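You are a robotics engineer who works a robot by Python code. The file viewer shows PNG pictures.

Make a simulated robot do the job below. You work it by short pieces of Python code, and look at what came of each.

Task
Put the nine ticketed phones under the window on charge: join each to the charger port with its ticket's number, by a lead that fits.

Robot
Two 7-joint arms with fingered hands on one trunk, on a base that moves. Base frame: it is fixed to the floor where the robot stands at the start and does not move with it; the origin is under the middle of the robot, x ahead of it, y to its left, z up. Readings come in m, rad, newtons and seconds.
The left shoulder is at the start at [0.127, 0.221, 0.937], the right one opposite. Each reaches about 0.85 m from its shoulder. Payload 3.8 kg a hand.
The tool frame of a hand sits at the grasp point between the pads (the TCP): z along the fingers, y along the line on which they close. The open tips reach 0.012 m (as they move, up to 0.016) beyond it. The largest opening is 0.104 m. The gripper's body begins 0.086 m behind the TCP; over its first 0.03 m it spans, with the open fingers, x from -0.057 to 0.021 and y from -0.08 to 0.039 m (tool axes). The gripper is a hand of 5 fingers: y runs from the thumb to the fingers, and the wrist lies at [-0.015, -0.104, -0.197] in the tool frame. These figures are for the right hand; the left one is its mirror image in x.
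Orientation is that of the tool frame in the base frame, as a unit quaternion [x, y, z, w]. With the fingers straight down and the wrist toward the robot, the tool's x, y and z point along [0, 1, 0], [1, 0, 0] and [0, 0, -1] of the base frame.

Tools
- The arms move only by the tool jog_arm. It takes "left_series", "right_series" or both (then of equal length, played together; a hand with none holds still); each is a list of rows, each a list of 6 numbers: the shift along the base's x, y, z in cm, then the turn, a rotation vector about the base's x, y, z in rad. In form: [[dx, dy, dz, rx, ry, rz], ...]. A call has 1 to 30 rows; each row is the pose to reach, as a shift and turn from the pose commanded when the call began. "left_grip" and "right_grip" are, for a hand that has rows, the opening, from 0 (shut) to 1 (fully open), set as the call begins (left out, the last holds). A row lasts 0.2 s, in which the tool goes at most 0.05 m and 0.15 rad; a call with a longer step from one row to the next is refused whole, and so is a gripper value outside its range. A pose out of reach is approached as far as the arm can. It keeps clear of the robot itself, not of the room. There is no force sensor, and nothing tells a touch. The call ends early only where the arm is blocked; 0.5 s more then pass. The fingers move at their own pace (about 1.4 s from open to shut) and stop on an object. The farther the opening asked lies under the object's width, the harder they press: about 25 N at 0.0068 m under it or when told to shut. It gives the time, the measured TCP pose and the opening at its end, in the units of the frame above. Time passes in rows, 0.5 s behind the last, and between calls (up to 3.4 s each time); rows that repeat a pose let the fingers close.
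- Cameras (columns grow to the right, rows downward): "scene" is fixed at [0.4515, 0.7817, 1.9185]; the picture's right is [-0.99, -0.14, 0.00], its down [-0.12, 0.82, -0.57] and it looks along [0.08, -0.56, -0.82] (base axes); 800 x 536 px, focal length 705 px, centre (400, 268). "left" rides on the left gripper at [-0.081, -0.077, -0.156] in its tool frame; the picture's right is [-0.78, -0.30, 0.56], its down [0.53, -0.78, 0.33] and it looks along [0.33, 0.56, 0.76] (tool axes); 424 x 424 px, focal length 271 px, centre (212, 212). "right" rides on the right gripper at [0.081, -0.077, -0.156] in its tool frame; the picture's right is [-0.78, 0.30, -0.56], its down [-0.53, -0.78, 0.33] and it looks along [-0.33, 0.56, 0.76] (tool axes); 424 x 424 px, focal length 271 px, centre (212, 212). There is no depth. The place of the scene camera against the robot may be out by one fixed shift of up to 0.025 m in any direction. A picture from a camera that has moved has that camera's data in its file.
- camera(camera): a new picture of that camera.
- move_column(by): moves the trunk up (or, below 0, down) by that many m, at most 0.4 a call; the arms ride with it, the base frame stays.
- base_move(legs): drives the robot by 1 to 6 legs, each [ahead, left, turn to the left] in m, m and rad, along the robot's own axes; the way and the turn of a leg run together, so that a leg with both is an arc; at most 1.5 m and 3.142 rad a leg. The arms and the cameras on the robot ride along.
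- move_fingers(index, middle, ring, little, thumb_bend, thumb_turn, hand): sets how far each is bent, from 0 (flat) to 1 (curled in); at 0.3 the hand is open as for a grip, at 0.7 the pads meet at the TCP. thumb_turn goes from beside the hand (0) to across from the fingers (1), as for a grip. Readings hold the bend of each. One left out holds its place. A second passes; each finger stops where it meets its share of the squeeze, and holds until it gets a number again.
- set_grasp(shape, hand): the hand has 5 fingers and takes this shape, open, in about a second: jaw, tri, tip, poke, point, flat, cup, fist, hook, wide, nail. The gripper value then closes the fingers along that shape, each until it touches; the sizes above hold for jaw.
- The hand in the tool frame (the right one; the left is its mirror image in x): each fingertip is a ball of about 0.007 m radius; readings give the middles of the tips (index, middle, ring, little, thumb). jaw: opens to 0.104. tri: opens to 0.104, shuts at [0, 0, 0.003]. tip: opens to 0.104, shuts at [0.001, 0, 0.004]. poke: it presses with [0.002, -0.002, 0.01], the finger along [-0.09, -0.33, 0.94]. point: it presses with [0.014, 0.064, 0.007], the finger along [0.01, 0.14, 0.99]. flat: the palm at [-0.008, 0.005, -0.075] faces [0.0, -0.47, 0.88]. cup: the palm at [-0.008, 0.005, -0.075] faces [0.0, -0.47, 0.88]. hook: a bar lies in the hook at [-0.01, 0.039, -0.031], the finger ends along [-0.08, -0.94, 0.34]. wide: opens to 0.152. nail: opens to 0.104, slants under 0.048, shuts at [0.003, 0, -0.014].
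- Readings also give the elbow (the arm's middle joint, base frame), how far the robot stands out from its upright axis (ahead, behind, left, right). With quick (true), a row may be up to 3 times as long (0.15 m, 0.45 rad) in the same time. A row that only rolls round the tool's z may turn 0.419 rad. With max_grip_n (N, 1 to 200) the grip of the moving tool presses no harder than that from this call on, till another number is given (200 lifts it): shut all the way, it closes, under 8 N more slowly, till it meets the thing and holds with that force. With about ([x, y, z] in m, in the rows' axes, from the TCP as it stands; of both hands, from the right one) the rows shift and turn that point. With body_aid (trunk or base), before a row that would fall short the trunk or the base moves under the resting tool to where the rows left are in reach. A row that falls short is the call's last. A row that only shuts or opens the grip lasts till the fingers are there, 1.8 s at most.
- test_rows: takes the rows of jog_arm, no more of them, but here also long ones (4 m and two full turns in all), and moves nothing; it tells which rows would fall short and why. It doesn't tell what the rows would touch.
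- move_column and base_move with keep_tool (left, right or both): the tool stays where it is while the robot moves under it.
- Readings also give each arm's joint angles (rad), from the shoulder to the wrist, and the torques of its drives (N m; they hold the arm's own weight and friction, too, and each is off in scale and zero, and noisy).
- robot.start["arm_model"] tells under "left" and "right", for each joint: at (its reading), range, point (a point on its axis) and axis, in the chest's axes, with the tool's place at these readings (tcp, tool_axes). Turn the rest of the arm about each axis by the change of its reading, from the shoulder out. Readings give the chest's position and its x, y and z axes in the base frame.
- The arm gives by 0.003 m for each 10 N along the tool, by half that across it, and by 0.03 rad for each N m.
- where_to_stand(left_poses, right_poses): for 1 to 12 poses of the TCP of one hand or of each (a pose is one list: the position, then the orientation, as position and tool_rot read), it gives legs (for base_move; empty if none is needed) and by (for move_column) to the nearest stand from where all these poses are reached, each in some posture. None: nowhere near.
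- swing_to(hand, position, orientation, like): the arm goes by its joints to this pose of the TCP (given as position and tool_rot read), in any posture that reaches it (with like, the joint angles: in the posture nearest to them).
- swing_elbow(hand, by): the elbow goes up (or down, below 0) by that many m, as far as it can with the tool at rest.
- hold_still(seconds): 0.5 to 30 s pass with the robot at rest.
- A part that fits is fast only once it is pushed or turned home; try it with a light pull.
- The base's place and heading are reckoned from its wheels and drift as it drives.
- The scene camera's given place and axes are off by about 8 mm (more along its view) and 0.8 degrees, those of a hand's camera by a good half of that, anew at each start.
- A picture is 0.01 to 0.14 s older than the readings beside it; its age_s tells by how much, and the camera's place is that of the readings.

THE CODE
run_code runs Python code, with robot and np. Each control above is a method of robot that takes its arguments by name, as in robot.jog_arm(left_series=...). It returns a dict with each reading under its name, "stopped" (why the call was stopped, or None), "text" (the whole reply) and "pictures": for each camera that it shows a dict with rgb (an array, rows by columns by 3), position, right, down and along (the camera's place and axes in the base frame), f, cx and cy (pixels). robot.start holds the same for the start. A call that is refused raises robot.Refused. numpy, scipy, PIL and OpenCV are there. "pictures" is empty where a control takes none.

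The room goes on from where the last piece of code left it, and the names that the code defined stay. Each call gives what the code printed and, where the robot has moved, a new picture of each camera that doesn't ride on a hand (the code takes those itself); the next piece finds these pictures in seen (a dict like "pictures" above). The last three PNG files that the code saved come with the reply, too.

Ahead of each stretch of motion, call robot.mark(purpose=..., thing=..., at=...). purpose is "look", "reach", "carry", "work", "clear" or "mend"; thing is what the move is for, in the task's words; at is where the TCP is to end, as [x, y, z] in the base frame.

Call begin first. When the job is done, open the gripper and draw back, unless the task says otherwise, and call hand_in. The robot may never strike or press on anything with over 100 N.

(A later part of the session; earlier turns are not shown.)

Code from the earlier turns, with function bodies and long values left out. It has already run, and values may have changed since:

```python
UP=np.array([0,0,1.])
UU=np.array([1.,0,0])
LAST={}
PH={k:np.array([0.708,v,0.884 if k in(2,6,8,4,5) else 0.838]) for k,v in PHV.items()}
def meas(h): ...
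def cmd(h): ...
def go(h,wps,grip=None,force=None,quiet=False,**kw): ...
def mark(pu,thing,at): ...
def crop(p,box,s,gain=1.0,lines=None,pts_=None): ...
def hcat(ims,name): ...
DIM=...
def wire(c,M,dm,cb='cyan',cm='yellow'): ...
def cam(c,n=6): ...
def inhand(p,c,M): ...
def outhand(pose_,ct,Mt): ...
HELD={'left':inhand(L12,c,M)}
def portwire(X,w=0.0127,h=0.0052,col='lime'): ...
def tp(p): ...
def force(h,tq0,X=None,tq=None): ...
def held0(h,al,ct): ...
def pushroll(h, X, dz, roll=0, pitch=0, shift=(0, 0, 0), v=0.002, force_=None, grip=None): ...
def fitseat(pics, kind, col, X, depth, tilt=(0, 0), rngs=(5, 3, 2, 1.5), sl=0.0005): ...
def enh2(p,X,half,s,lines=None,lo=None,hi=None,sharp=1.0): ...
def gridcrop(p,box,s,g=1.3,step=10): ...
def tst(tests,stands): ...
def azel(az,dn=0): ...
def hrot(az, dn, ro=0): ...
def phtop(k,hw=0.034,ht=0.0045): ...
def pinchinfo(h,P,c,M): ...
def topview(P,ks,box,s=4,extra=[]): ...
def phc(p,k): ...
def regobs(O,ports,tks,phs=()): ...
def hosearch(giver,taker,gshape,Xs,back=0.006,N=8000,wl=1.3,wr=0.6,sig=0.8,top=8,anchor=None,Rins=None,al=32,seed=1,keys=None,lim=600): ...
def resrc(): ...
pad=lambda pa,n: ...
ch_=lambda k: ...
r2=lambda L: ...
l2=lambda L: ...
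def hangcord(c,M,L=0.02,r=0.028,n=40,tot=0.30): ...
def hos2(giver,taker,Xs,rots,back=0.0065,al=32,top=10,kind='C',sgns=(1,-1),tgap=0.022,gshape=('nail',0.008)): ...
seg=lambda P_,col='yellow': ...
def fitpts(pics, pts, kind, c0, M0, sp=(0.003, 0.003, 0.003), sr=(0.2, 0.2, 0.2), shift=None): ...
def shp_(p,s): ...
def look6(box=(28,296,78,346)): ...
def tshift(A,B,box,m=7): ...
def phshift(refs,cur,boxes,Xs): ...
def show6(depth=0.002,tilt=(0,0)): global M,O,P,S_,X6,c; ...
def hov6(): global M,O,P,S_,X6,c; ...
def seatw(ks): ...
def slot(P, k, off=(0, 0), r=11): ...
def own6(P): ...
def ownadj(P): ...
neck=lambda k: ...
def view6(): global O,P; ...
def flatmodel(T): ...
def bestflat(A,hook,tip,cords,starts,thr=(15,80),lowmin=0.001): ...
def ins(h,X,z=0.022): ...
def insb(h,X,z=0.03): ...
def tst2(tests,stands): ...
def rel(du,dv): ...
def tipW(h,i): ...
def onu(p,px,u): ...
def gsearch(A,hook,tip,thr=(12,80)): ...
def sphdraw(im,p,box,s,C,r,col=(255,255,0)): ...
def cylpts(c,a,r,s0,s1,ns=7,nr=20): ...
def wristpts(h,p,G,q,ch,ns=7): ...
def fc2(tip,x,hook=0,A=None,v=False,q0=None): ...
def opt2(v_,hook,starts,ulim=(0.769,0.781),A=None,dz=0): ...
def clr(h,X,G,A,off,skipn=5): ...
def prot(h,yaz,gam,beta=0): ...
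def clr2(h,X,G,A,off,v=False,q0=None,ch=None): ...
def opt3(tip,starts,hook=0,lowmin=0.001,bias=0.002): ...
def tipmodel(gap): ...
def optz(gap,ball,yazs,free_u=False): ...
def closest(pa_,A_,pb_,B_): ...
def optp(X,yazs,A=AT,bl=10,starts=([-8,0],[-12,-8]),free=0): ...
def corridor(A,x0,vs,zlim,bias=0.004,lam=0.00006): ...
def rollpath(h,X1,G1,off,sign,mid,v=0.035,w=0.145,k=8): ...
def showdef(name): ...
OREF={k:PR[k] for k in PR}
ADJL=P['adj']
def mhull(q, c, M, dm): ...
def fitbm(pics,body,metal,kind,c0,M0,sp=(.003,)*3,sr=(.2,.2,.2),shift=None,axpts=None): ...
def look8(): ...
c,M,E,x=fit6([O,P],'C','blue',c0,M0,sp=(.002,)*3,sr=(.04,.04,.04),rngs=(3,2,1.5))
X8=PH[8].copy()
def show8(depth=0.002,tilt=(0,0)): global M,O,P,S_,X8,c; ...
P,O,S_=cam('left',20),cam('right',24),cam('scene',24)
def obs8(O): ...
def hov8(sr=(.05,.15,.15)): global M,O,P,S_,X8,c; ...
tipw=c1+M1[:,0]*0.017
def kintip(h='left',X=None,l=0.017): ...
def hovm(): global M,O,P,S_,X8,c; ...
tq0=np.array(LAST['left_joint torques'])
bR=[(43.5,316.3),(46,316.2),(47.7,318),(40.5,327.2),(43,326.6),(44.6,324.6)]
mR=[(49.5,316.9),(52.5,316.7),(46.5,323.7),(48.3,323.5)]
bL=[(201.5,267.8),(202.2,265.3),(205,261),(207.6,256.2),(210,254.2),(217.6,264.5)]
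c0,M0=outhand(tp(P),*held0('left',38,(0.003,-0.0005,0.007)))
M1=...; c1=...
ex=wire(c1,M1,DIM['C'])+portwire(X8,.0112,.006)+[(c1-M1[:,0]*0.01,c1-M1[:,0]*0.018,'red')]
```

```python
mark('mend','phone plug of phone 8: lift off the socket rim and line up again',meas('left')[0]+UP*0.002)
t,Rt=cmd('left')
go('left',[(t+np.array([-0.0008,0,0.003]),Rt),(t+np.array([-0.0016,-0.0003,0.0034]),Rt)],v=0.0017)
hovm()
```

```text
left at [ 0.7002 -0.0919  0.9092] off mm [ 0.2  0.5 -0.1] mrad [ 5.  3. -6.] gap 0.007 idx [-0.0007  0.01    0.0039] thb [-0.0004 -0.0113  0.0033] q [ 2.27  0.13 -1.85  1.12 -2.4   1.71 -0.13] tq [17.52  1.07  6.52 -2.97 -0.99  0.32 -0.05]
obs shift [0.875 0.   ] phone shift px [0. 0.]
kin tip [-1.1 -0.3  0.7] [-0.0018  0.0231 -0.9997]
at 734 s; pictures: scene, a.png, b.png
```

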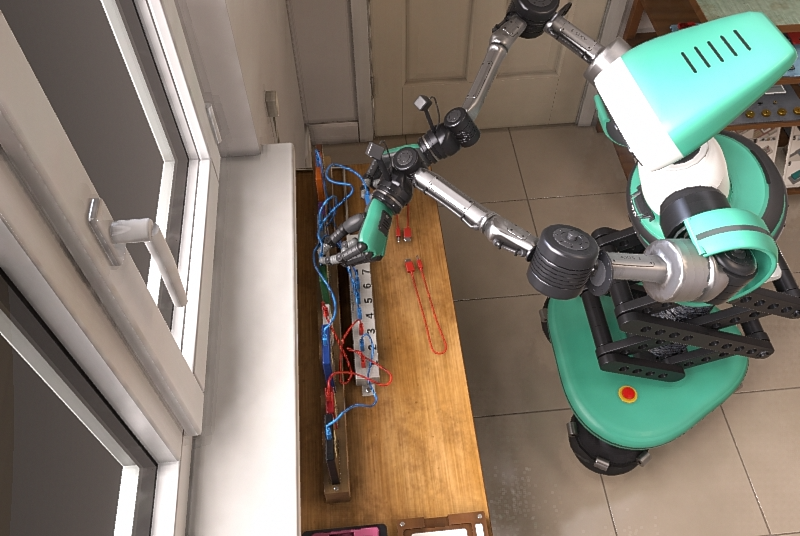

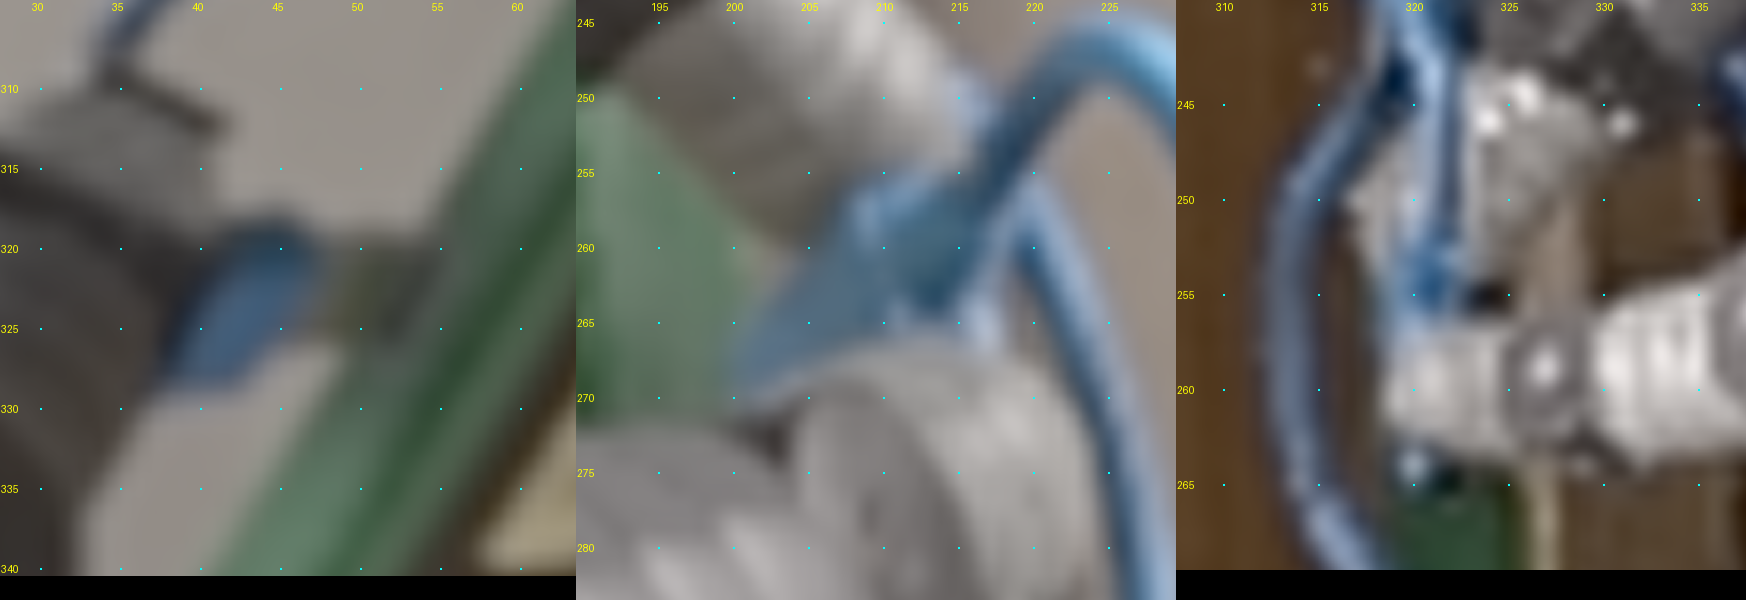

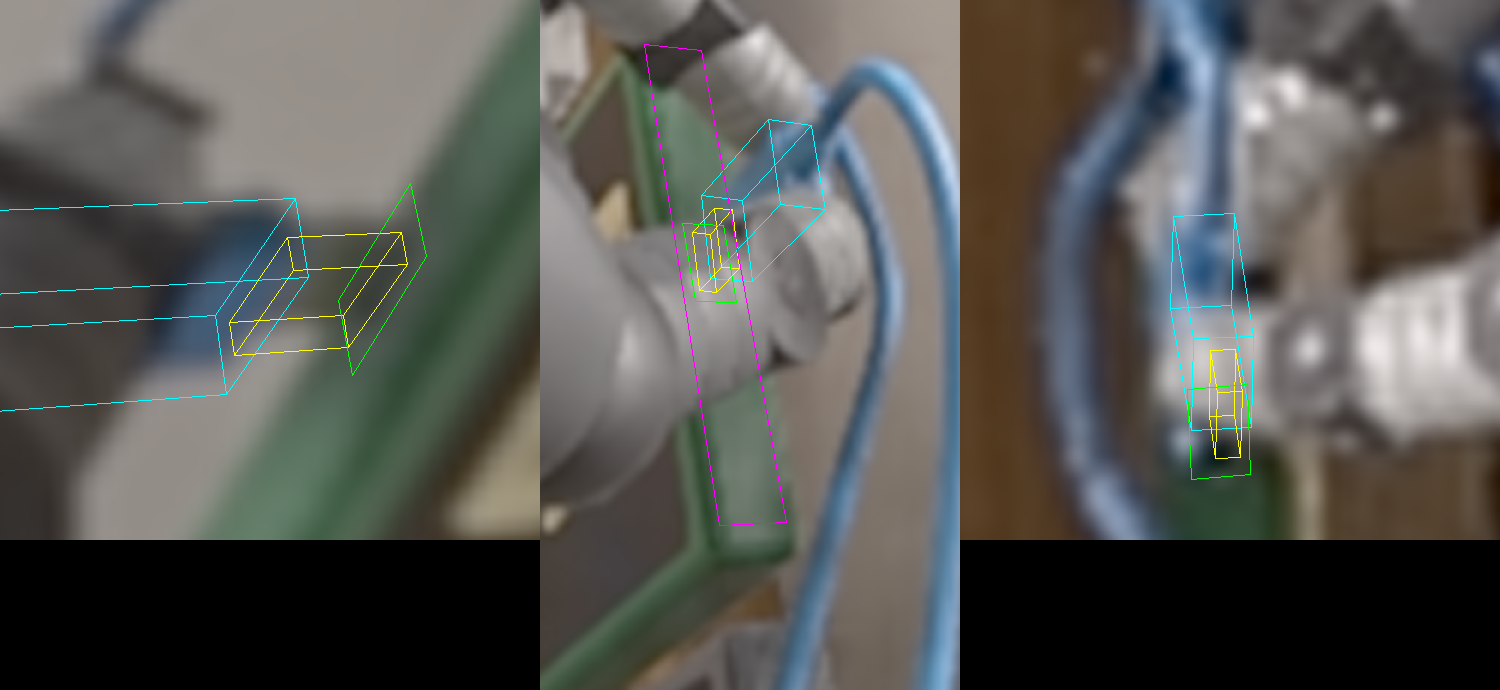

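```python
t,Rt=cmd('left')
go('left',[(t+np.array([-0.0003,-0.0005,0.0011]),Rt)],v=0.0011)
hovm()
hcat([enh2(O,PH[8]+UP*0.006,12,26,sharp=0.7),enh2(P,c,14,22,sharp=0.7),enh2(S_,c,10,30,sharp=0.7)],'c.png')
```

```text
left at [ 0.6992 -0.093   0.9102] off mm [-0.5 -0.1 -0.2] mrad [ 5.  3. -6.] gap 0.0071 idx [-0.0007  0.01    0.0039] thb [-0.0004 -0.0113  0.0033] q [ 2.27  0.13 -1.85  1.12 -2.39  1.72 -0.13] tq [17.85  1.03  6.54 -2.89 -1.22  0.29  0.02]
obs shift [0.875 0.125] phone shift px [0. 0.]
kin tip [-2.  -1.3  2.1] [-0.0022  0.0232 -0.9997]
at 735 s; pictures: scene, a.png, b.png, c.png
```

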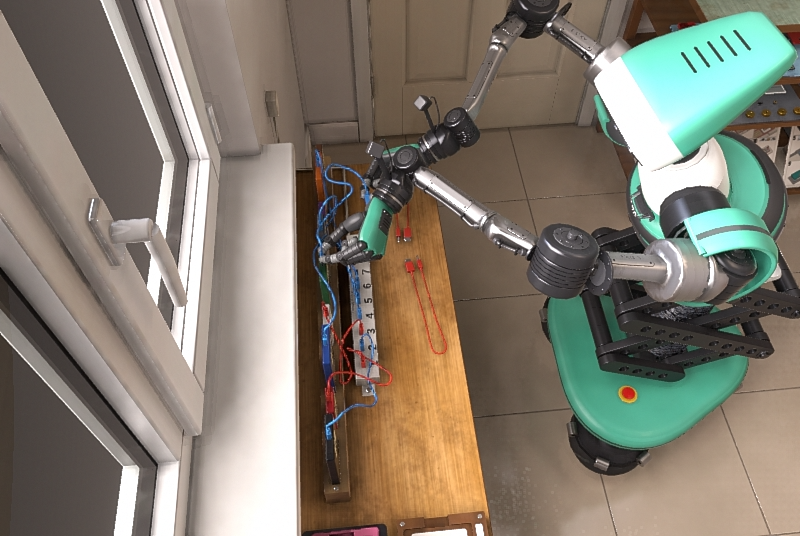

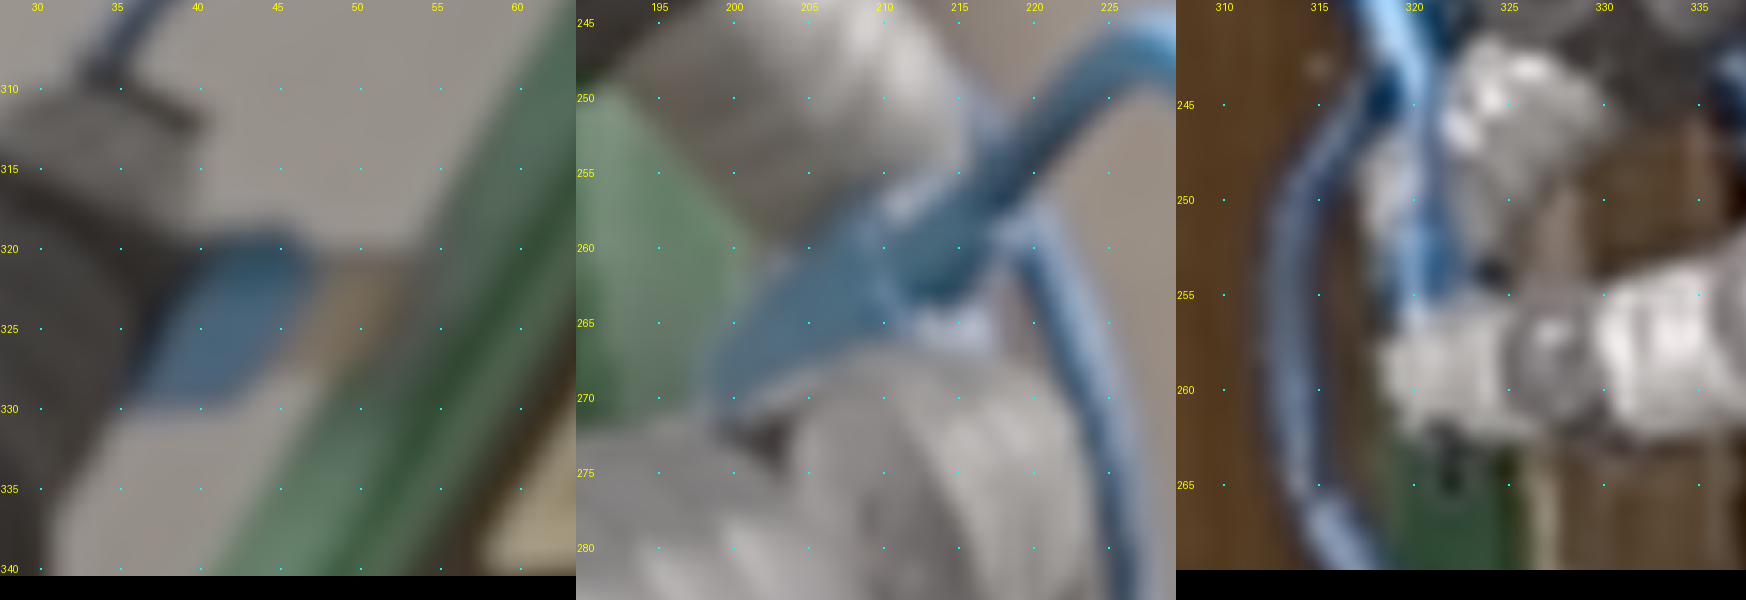

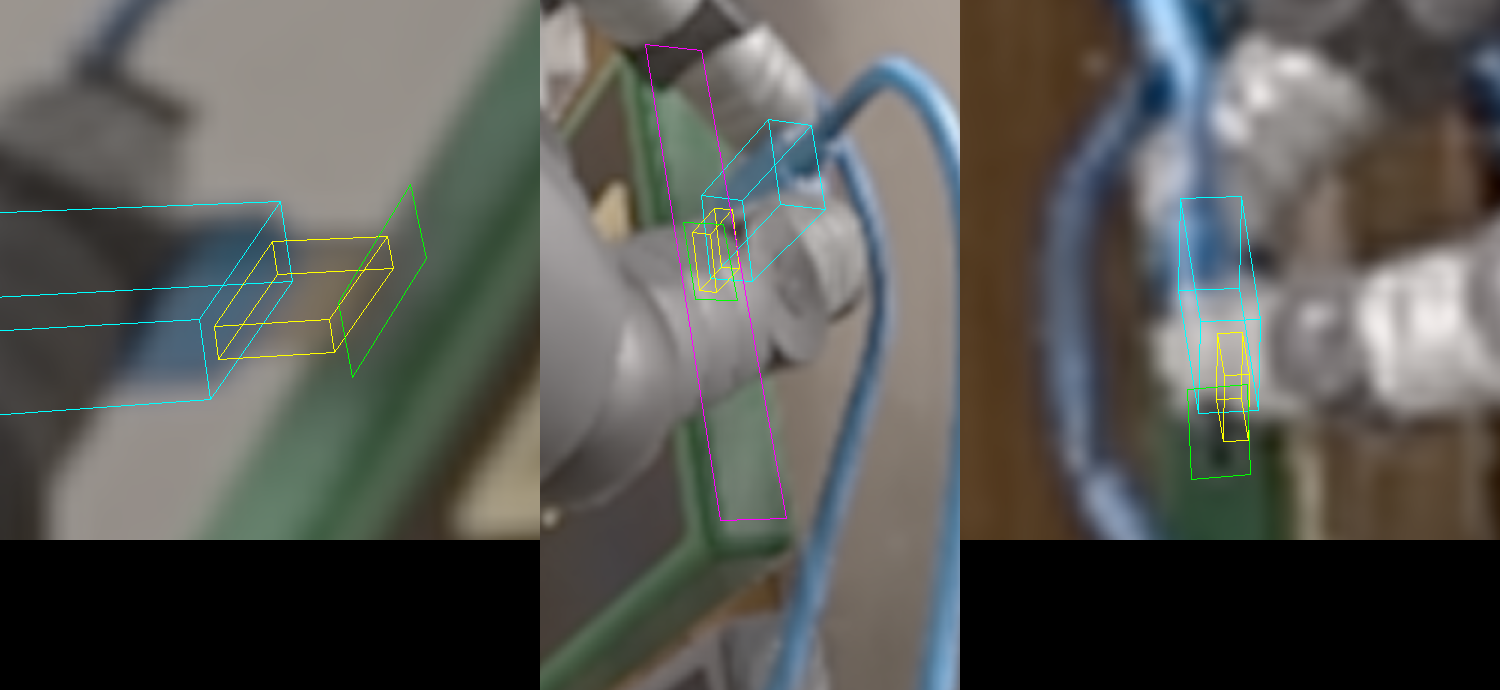

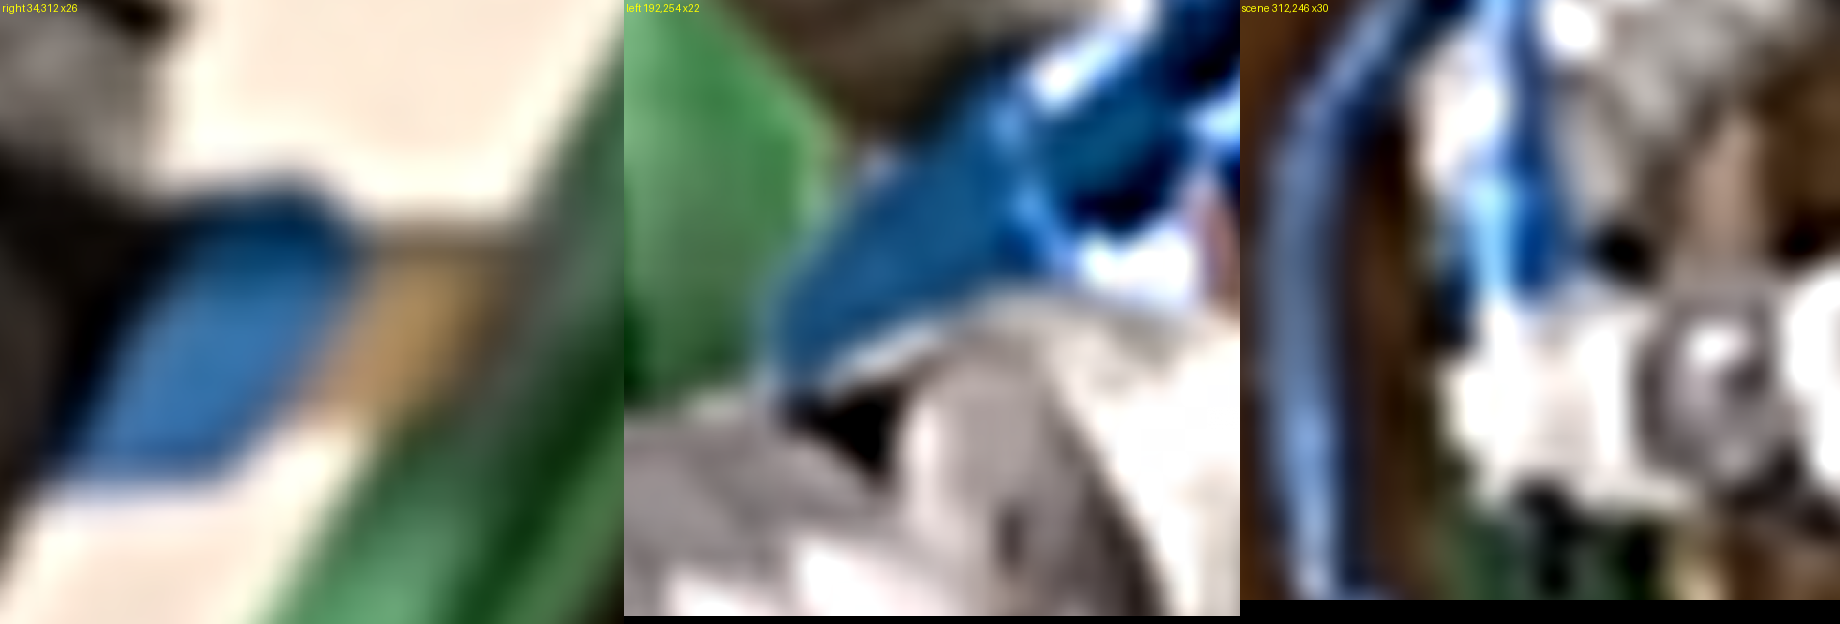

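```python
mark('work','phone plug into phone 8',cmd('left')[0]-UP*0.01)
pushroll('left',PH[8],0.0045,shift=(0.0003,0.0,0),v=0.0015);print(force('left',tq0,PH[8]))
hovm()
```

```text
left at [ 0.6999 -0.0947  0.9074] off mm [-0.2 -1.8  1.5] mrad [ 5.  0. -3.] gap 0.0072 idx [-0.0007  0.01    0.0039] thb [-0.0001 -0.011   0.0035] q [ 2.26  0.13 -1.86  1.12 -2.4   1.71 -0.12] tq [16.26  1.2   5.83 -2.36 -0.62  0.21 -0.17]
(array([ 1. , -0.4,  1.2]), array([ 0.5 ,  0.75,  0.04,  0.32,  0.13, -0.1 , -0.01]))
obs shift [ 0.875 -0.125] phone shift px [-0.5  -1.25]
kin tip [-3.8 -1.8 -1.3] [ 0.0007  0.0228 -0.9997]
at 736 s; pictures: scene, a.png, b.png
```

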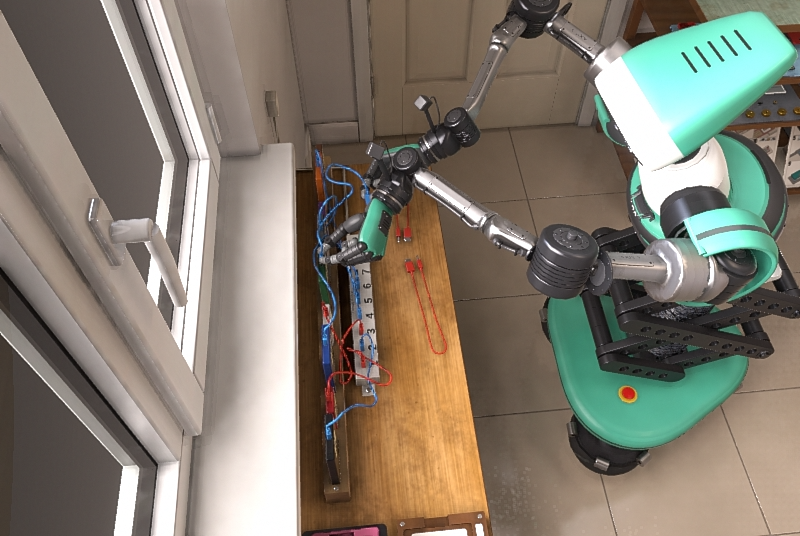

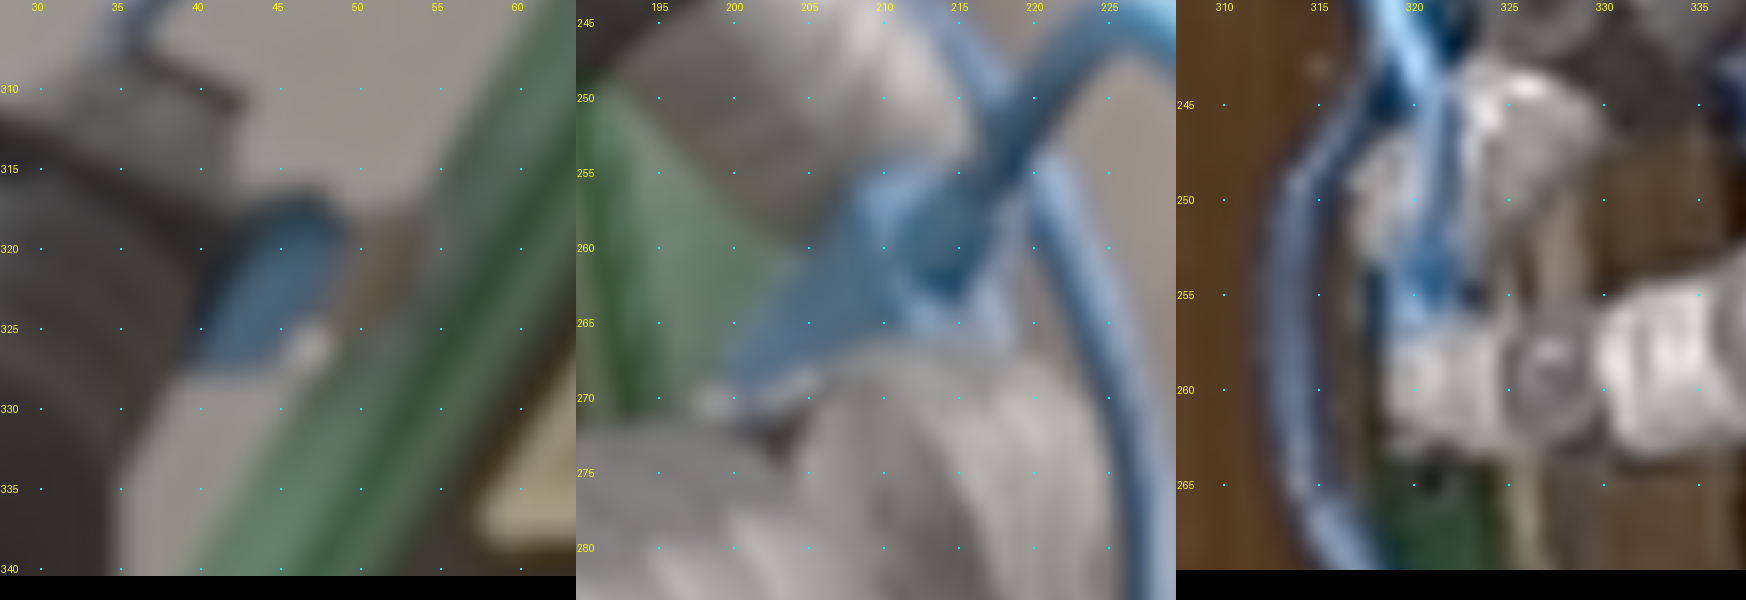

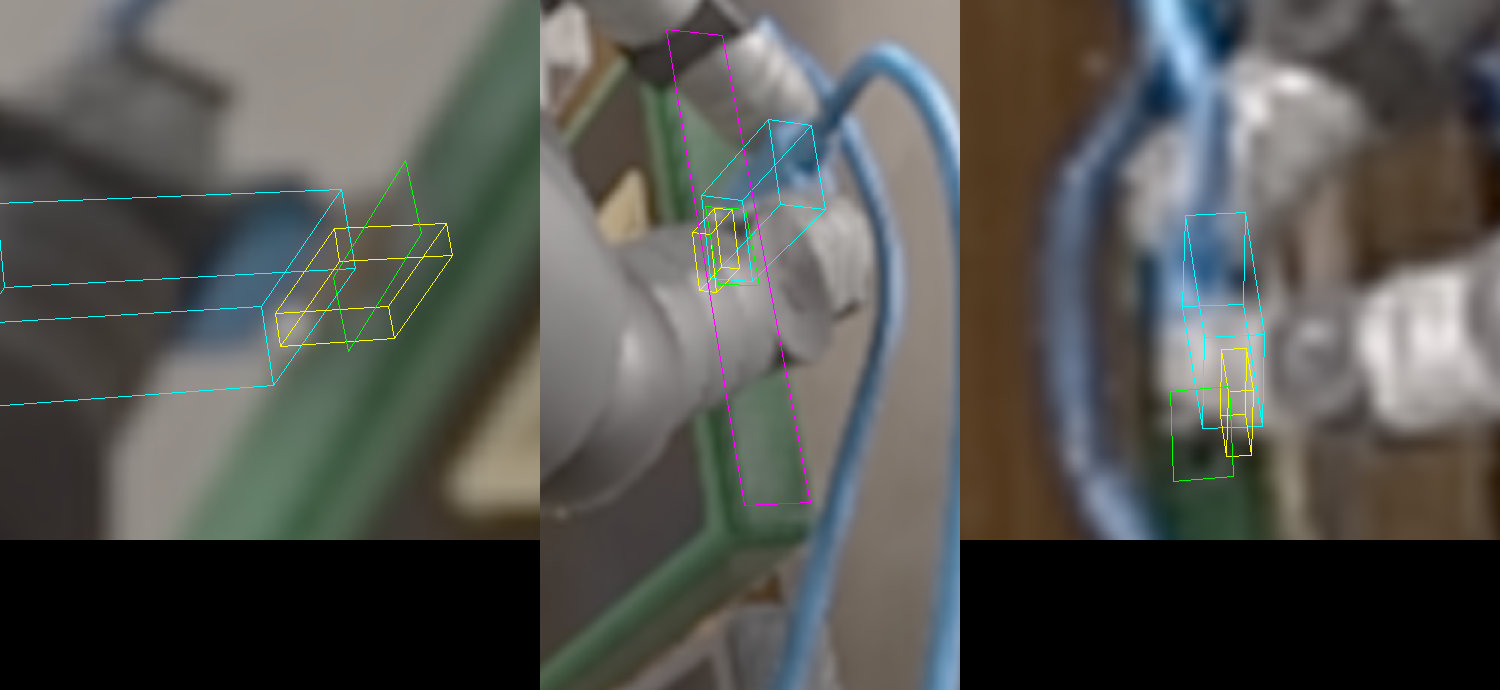

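```python
pushroll('left',PH[8],0.0018,shift=(0.003,0.0009,0),v=0.0013);print(force('left',tq0,PH[8]))
hovm()
c,M,E=fitseat([O,P],'C','blue',X8,0.002,(0,0),sl=0.0006)
```

```text
left at [ 0.7027 -0.0934  0.9067] off mm [-0.3 -1.4  2.6] mrad [ 5. -3. -3.] gap 0.0075 idx [-0.0007  0.01    0.0039] thb [-0.0019 -0.0112  0.003 ] q [ 2.26  0.12 -1.86  1.11 -2.4   1.7  -0.12] tq [14.39  1.15  5.49 -2.12 -0.2   0.06 -0.23]
(array([ 0.2, -0.3,  3.7]), array([ 0.27,  0.75,  0.17,  0.3 ,  0.09, -0.07,  0.01]))
obs shift [ 1.   -0.25] phone shift px [-0.5   -1.375]
kin tip [-1.1 -1.3 -1.4] [ 0.0018  0.023  -0.9997]
depth 1.7 top->+v -0.7 top->wall 4.3 yaw 0.7 lat [ 0.2 -0.4] [15, 23]
at 738 s; pictures: scene, a.png, b.png
```

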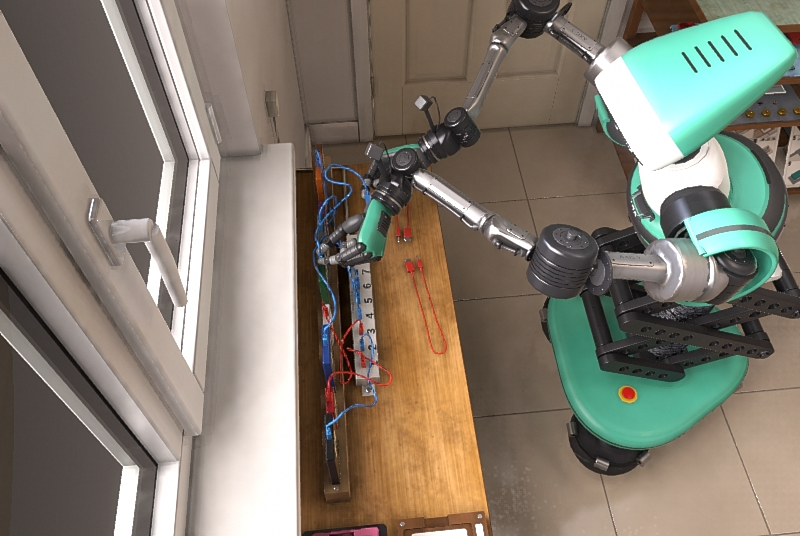

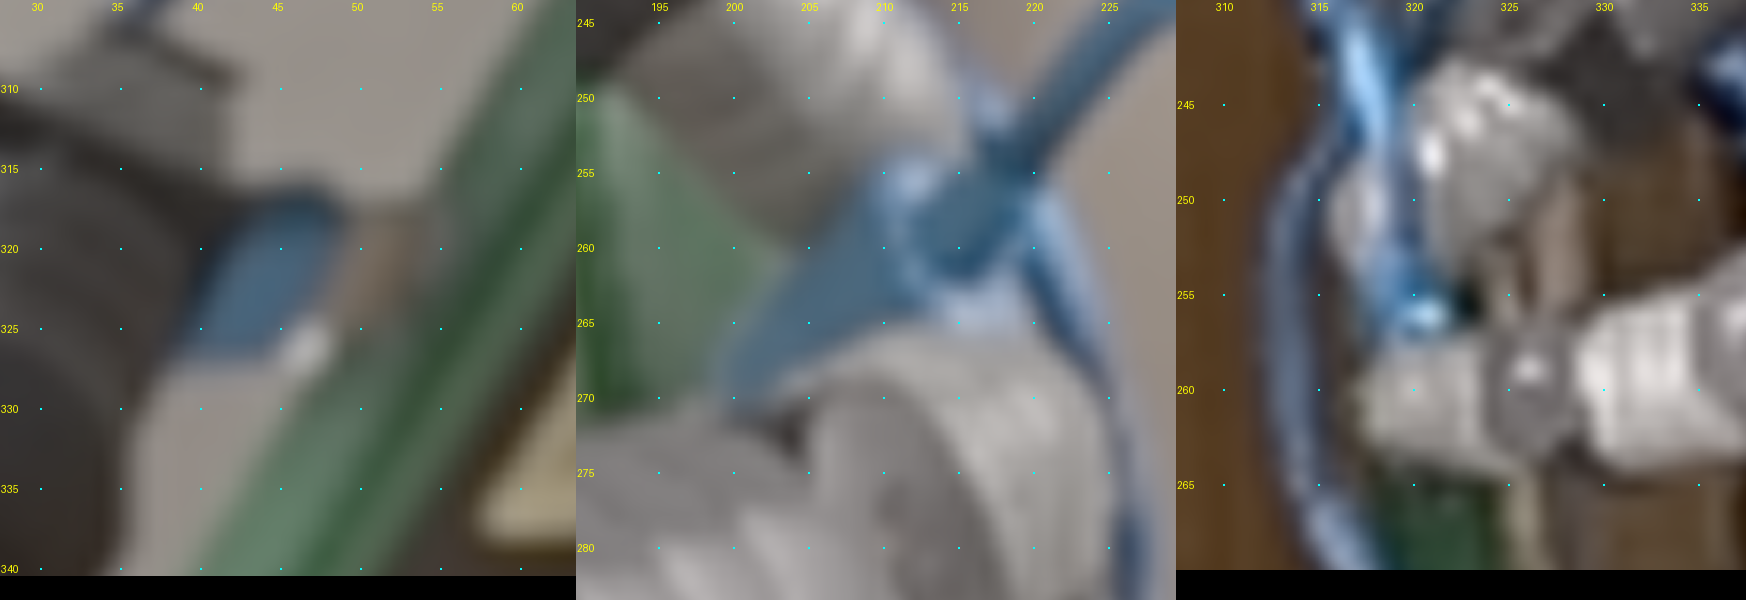

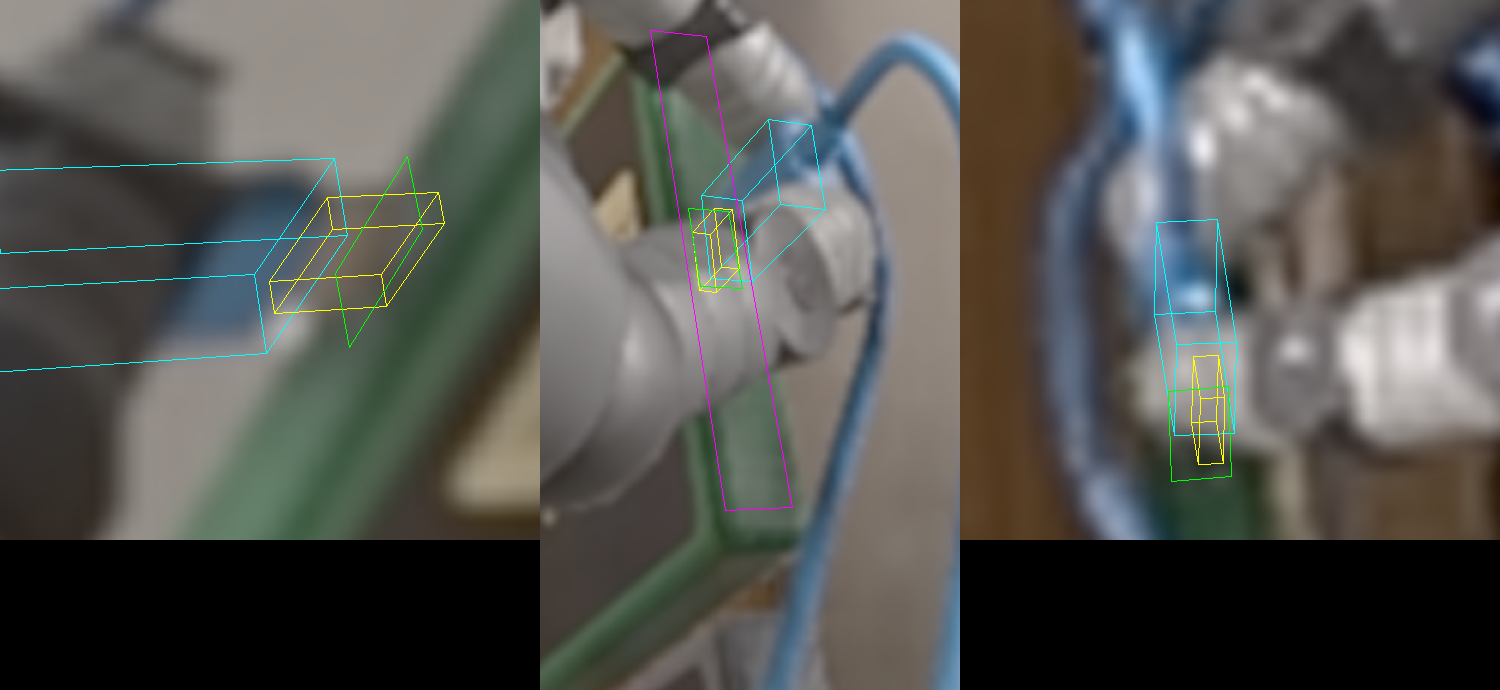

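```python
pushroll('left',X8,0.007,shift=(0.001,0.0002,0),v=0.0018,force_=16,grip=0);print(force('left',tq0,X8))
hovm()
c,M,E=fitseat([O,P],'C','blue',X8,0.005,(0,0),sl=0.0006)
```

```text
left at [ 0.7024 -0.0921  0.9025] off mm [-1.6 -0.3  5.4] mrad [ 6. -7. -0.] gap 0.0067 idx [-0.0026  0.0104  0.0041] thb [-0.0042 -0.0103  0.0028] q [ 2.25  0.12 -1.86  1.1  -2.41  1.7  -0.11] tq [10.52 -0.55  4.49 -1.31  1.05 -0.27 -0.43]
(array([0.1, 0.9, 9.4]), array([ 0.23, -0.01, -0.05, -0.07,  0.1 , -0.02,  0.03]))
obs shift [ 1.    -0.625] phone shift px [-0.25 -1.75]
kin tip [-1.1  0.1 -5.7] [ 0.0078  0.0243 -0.9997]
depth 3.9 top->+v 5.1 top->wall 10.2 yaw -0.8 lat [-0.1  0.2] [16, 23]
at 739 s; pictures: scene, a.png, b.png
```

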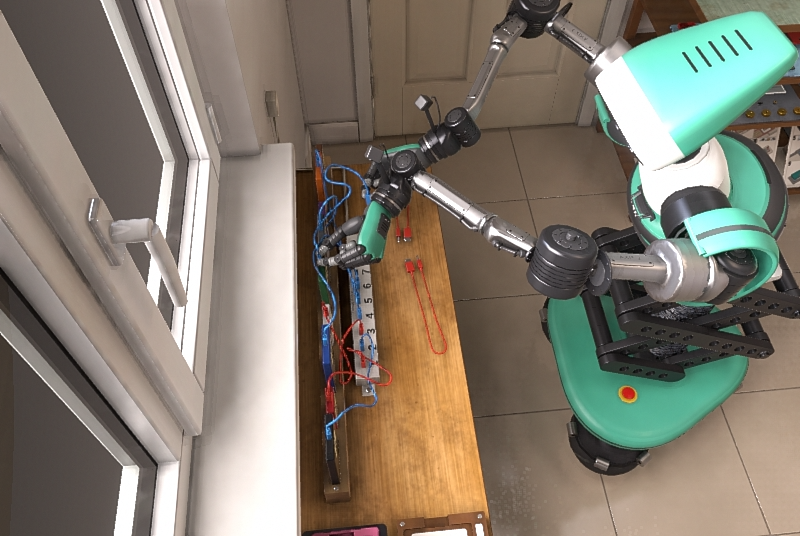

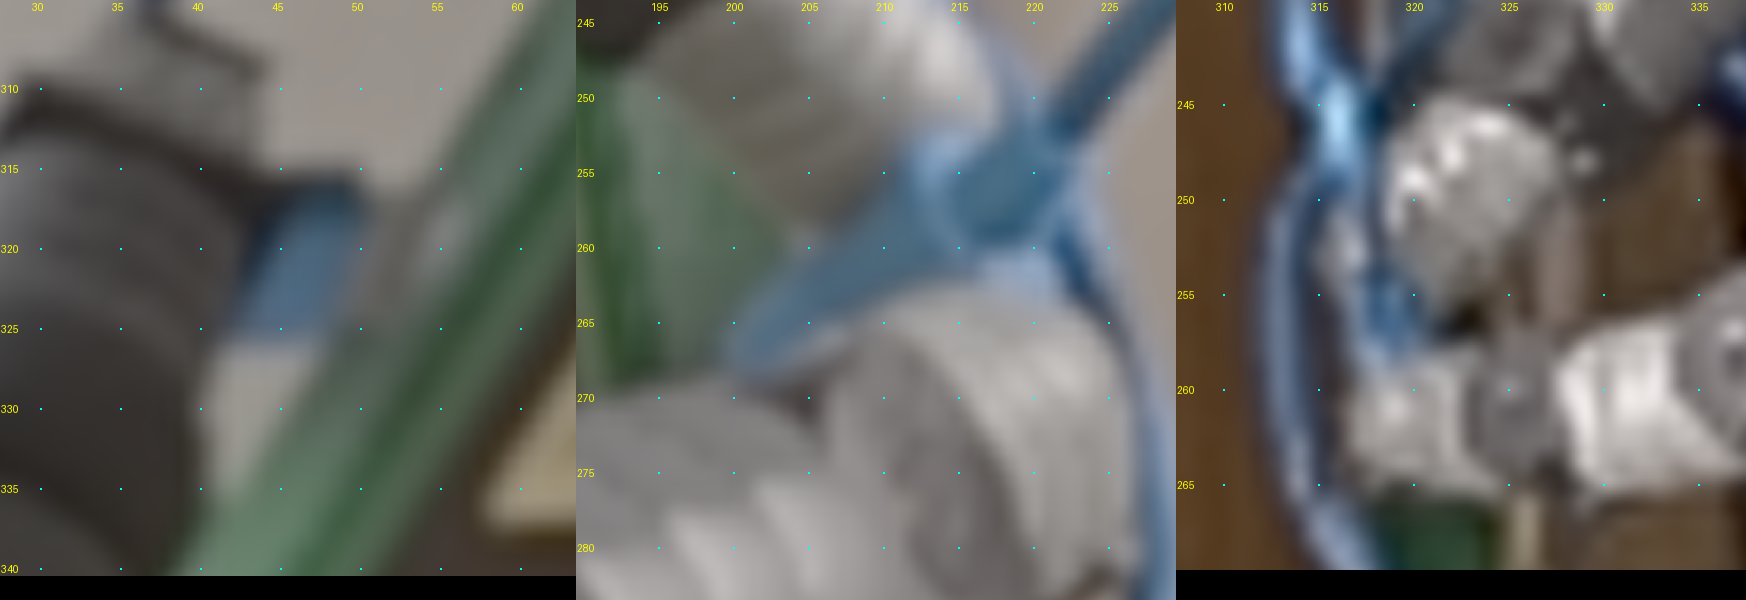

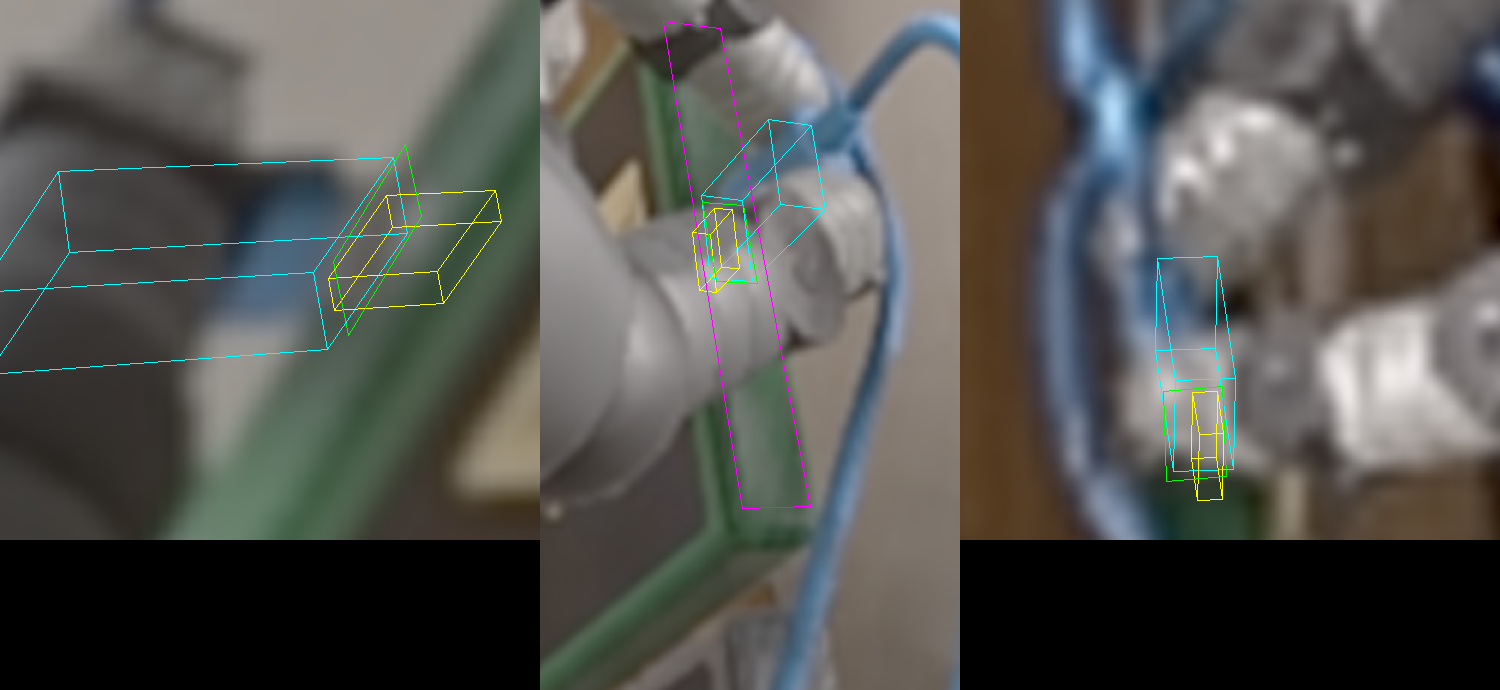

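```python
pushroll('left',X8,0.0035,shift=(-0.0014,-0.0018,0),v=0.0014);print(force('left',tq0,X8))
hovm()
c,M,E=fitseat([O,P],'C','blue',X8,0.006,(0,0),sl=0.0006)
```

```text
left at [ 0.7008 -0.0929  0.9014] off mm [-1.8  0.7  7.8] mrad [  6. -10.  -0.] gap 0.0067 idx [-0.0026  0.0104  0.0041] thb [-0.0042 -0.0103  0.0028] q [ 2.25  0.12 -1.86  1.11 -2.41  1.7  -0.11] tq [ 8.74 -0.89  4.16 -0.85  1.66 -0.58 -0.61]
(array([-0.6,  1.6, 12.2]), array([ 0.34,  0.07,  0.04, -0.12,  0.12, -0.04, -0.04]))
obs shift [ 1.375 -0.75 ] phone shift px [-0.25  -1.875]
kin tip [-2.6 -1.3 -7.2] [ 0.01    0.0234 -0.9997]
depth 4.9 top->+v 2.1 top->wall 1.8 yaw -1.3 lat [ 0.4 -0.1] [11, 26]
at 740 s; pictures: scene, a.png, b.png
```

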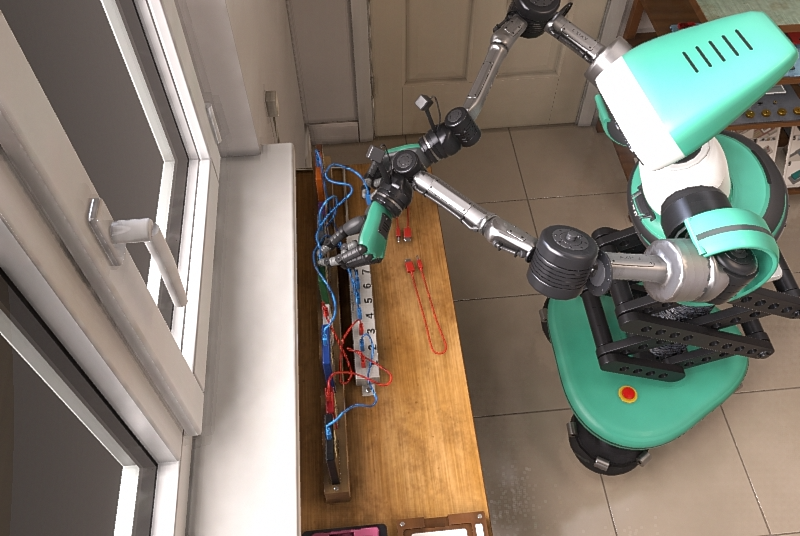

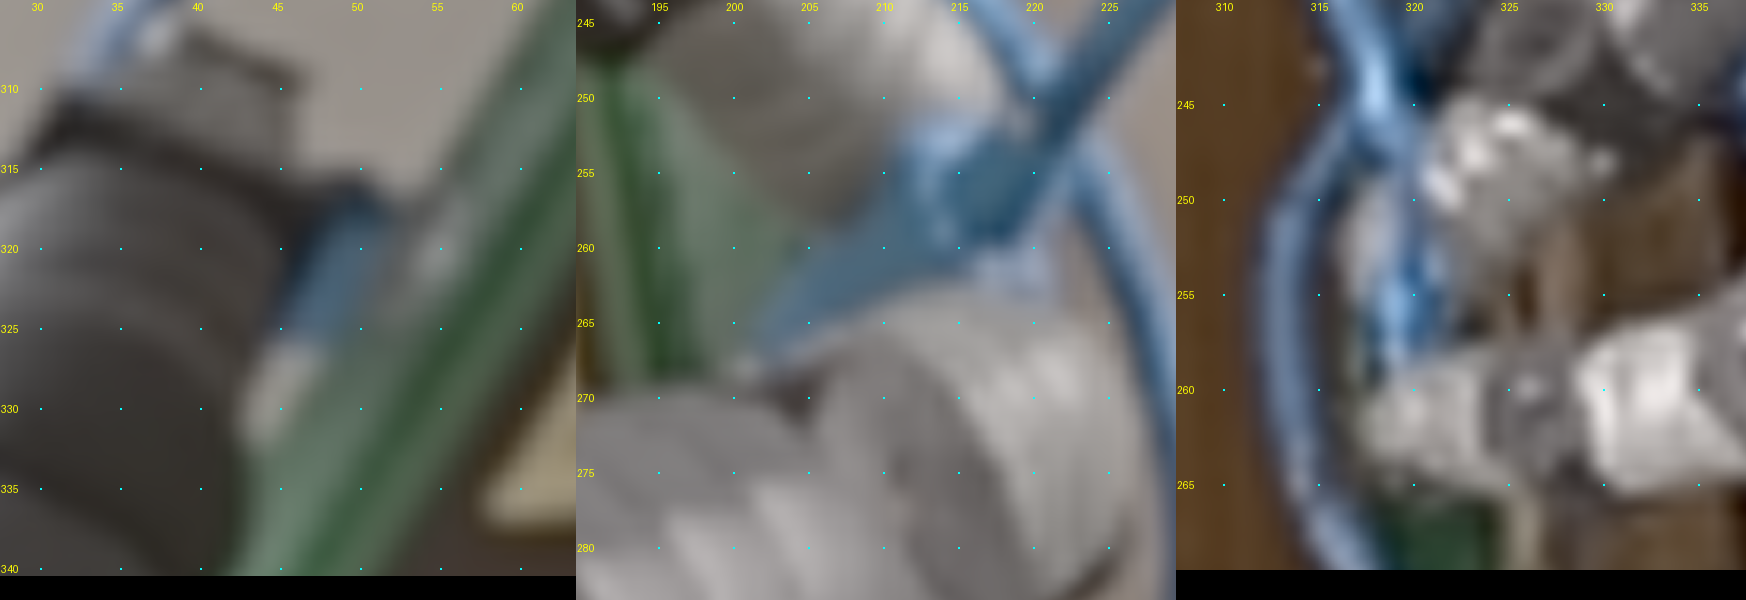

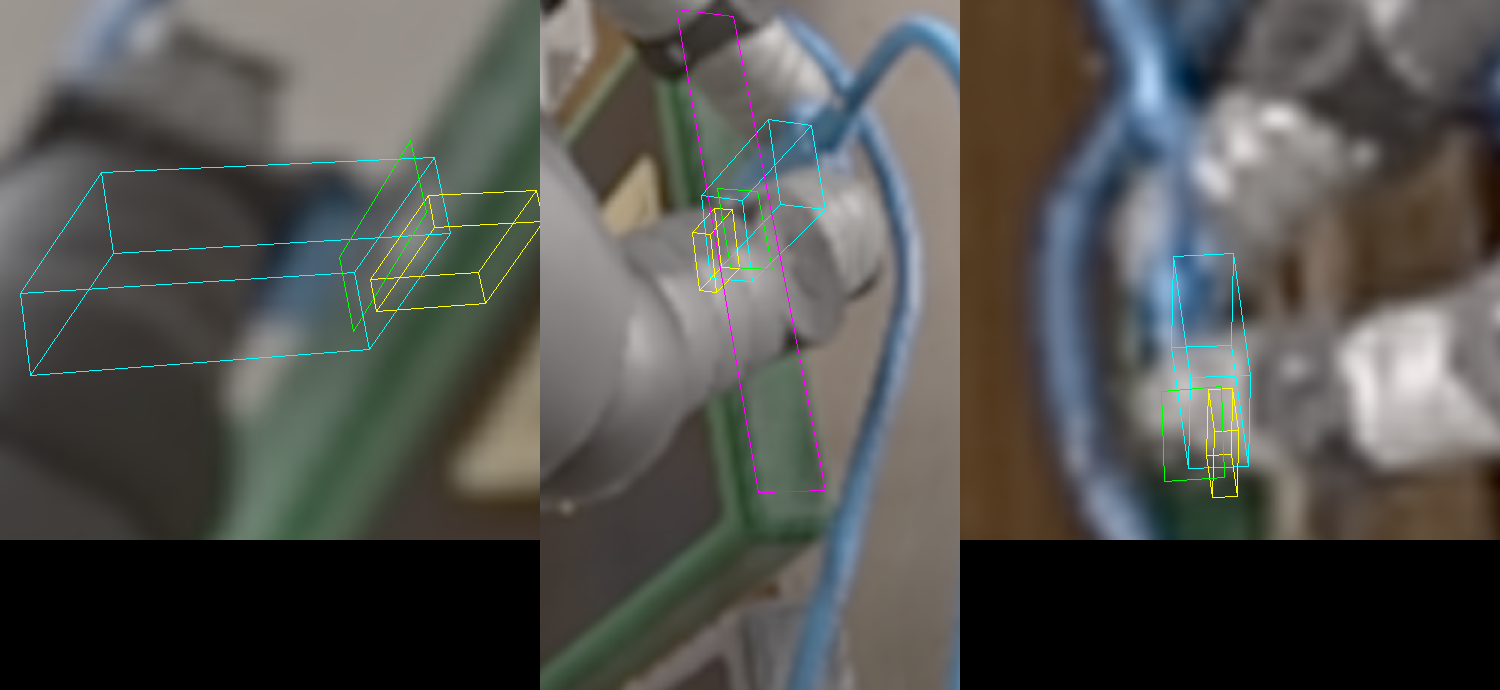

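```python
pushroll('left',X8,0.0035,shift=(0.0009,-0.0004,0),v=0.0014);print(force('left',tq0,X8))
hovm()
c,M,E=fitseat([O,P],'C','blue',X8,0.006,(0,0),sl=0.0006)
```

```text
left at [ 0.7007 -0.0925  0.8985] off mm [-2.9  1.5  8.4] mrad [  1. -11.  -1.] gap 0.0067 idx [-0.0026  0.0104  0.0041] thb [-0.0035 -0.0109  0.0031] q [ 2.25  0.12 -1.86  1.11 -2.41  1.7  -0.1 ] tq [ 8.98  0.71  4.5  -0.96  1.66 -0.22 -0.48]
(array([ 0.5,  0.2, 11.5]), array([ 0.2 ,  0.9 ,  0.52,  0.17,  0.2 , -0.08,  0.06]))
obs shift [ 1.625 -0.625] phone shift px [-0.25  -1.875]
kin tip [ -3.   -1.  -10.5] [ 0.0108  0.0196 -0.9997]
depth 9.4 top->+v 4.2 top->wall 6.2 yaw -0.9 lat [-0.5  0.4] [16, 26]
at 741 s; pictures: scene, a.png, b.png
```

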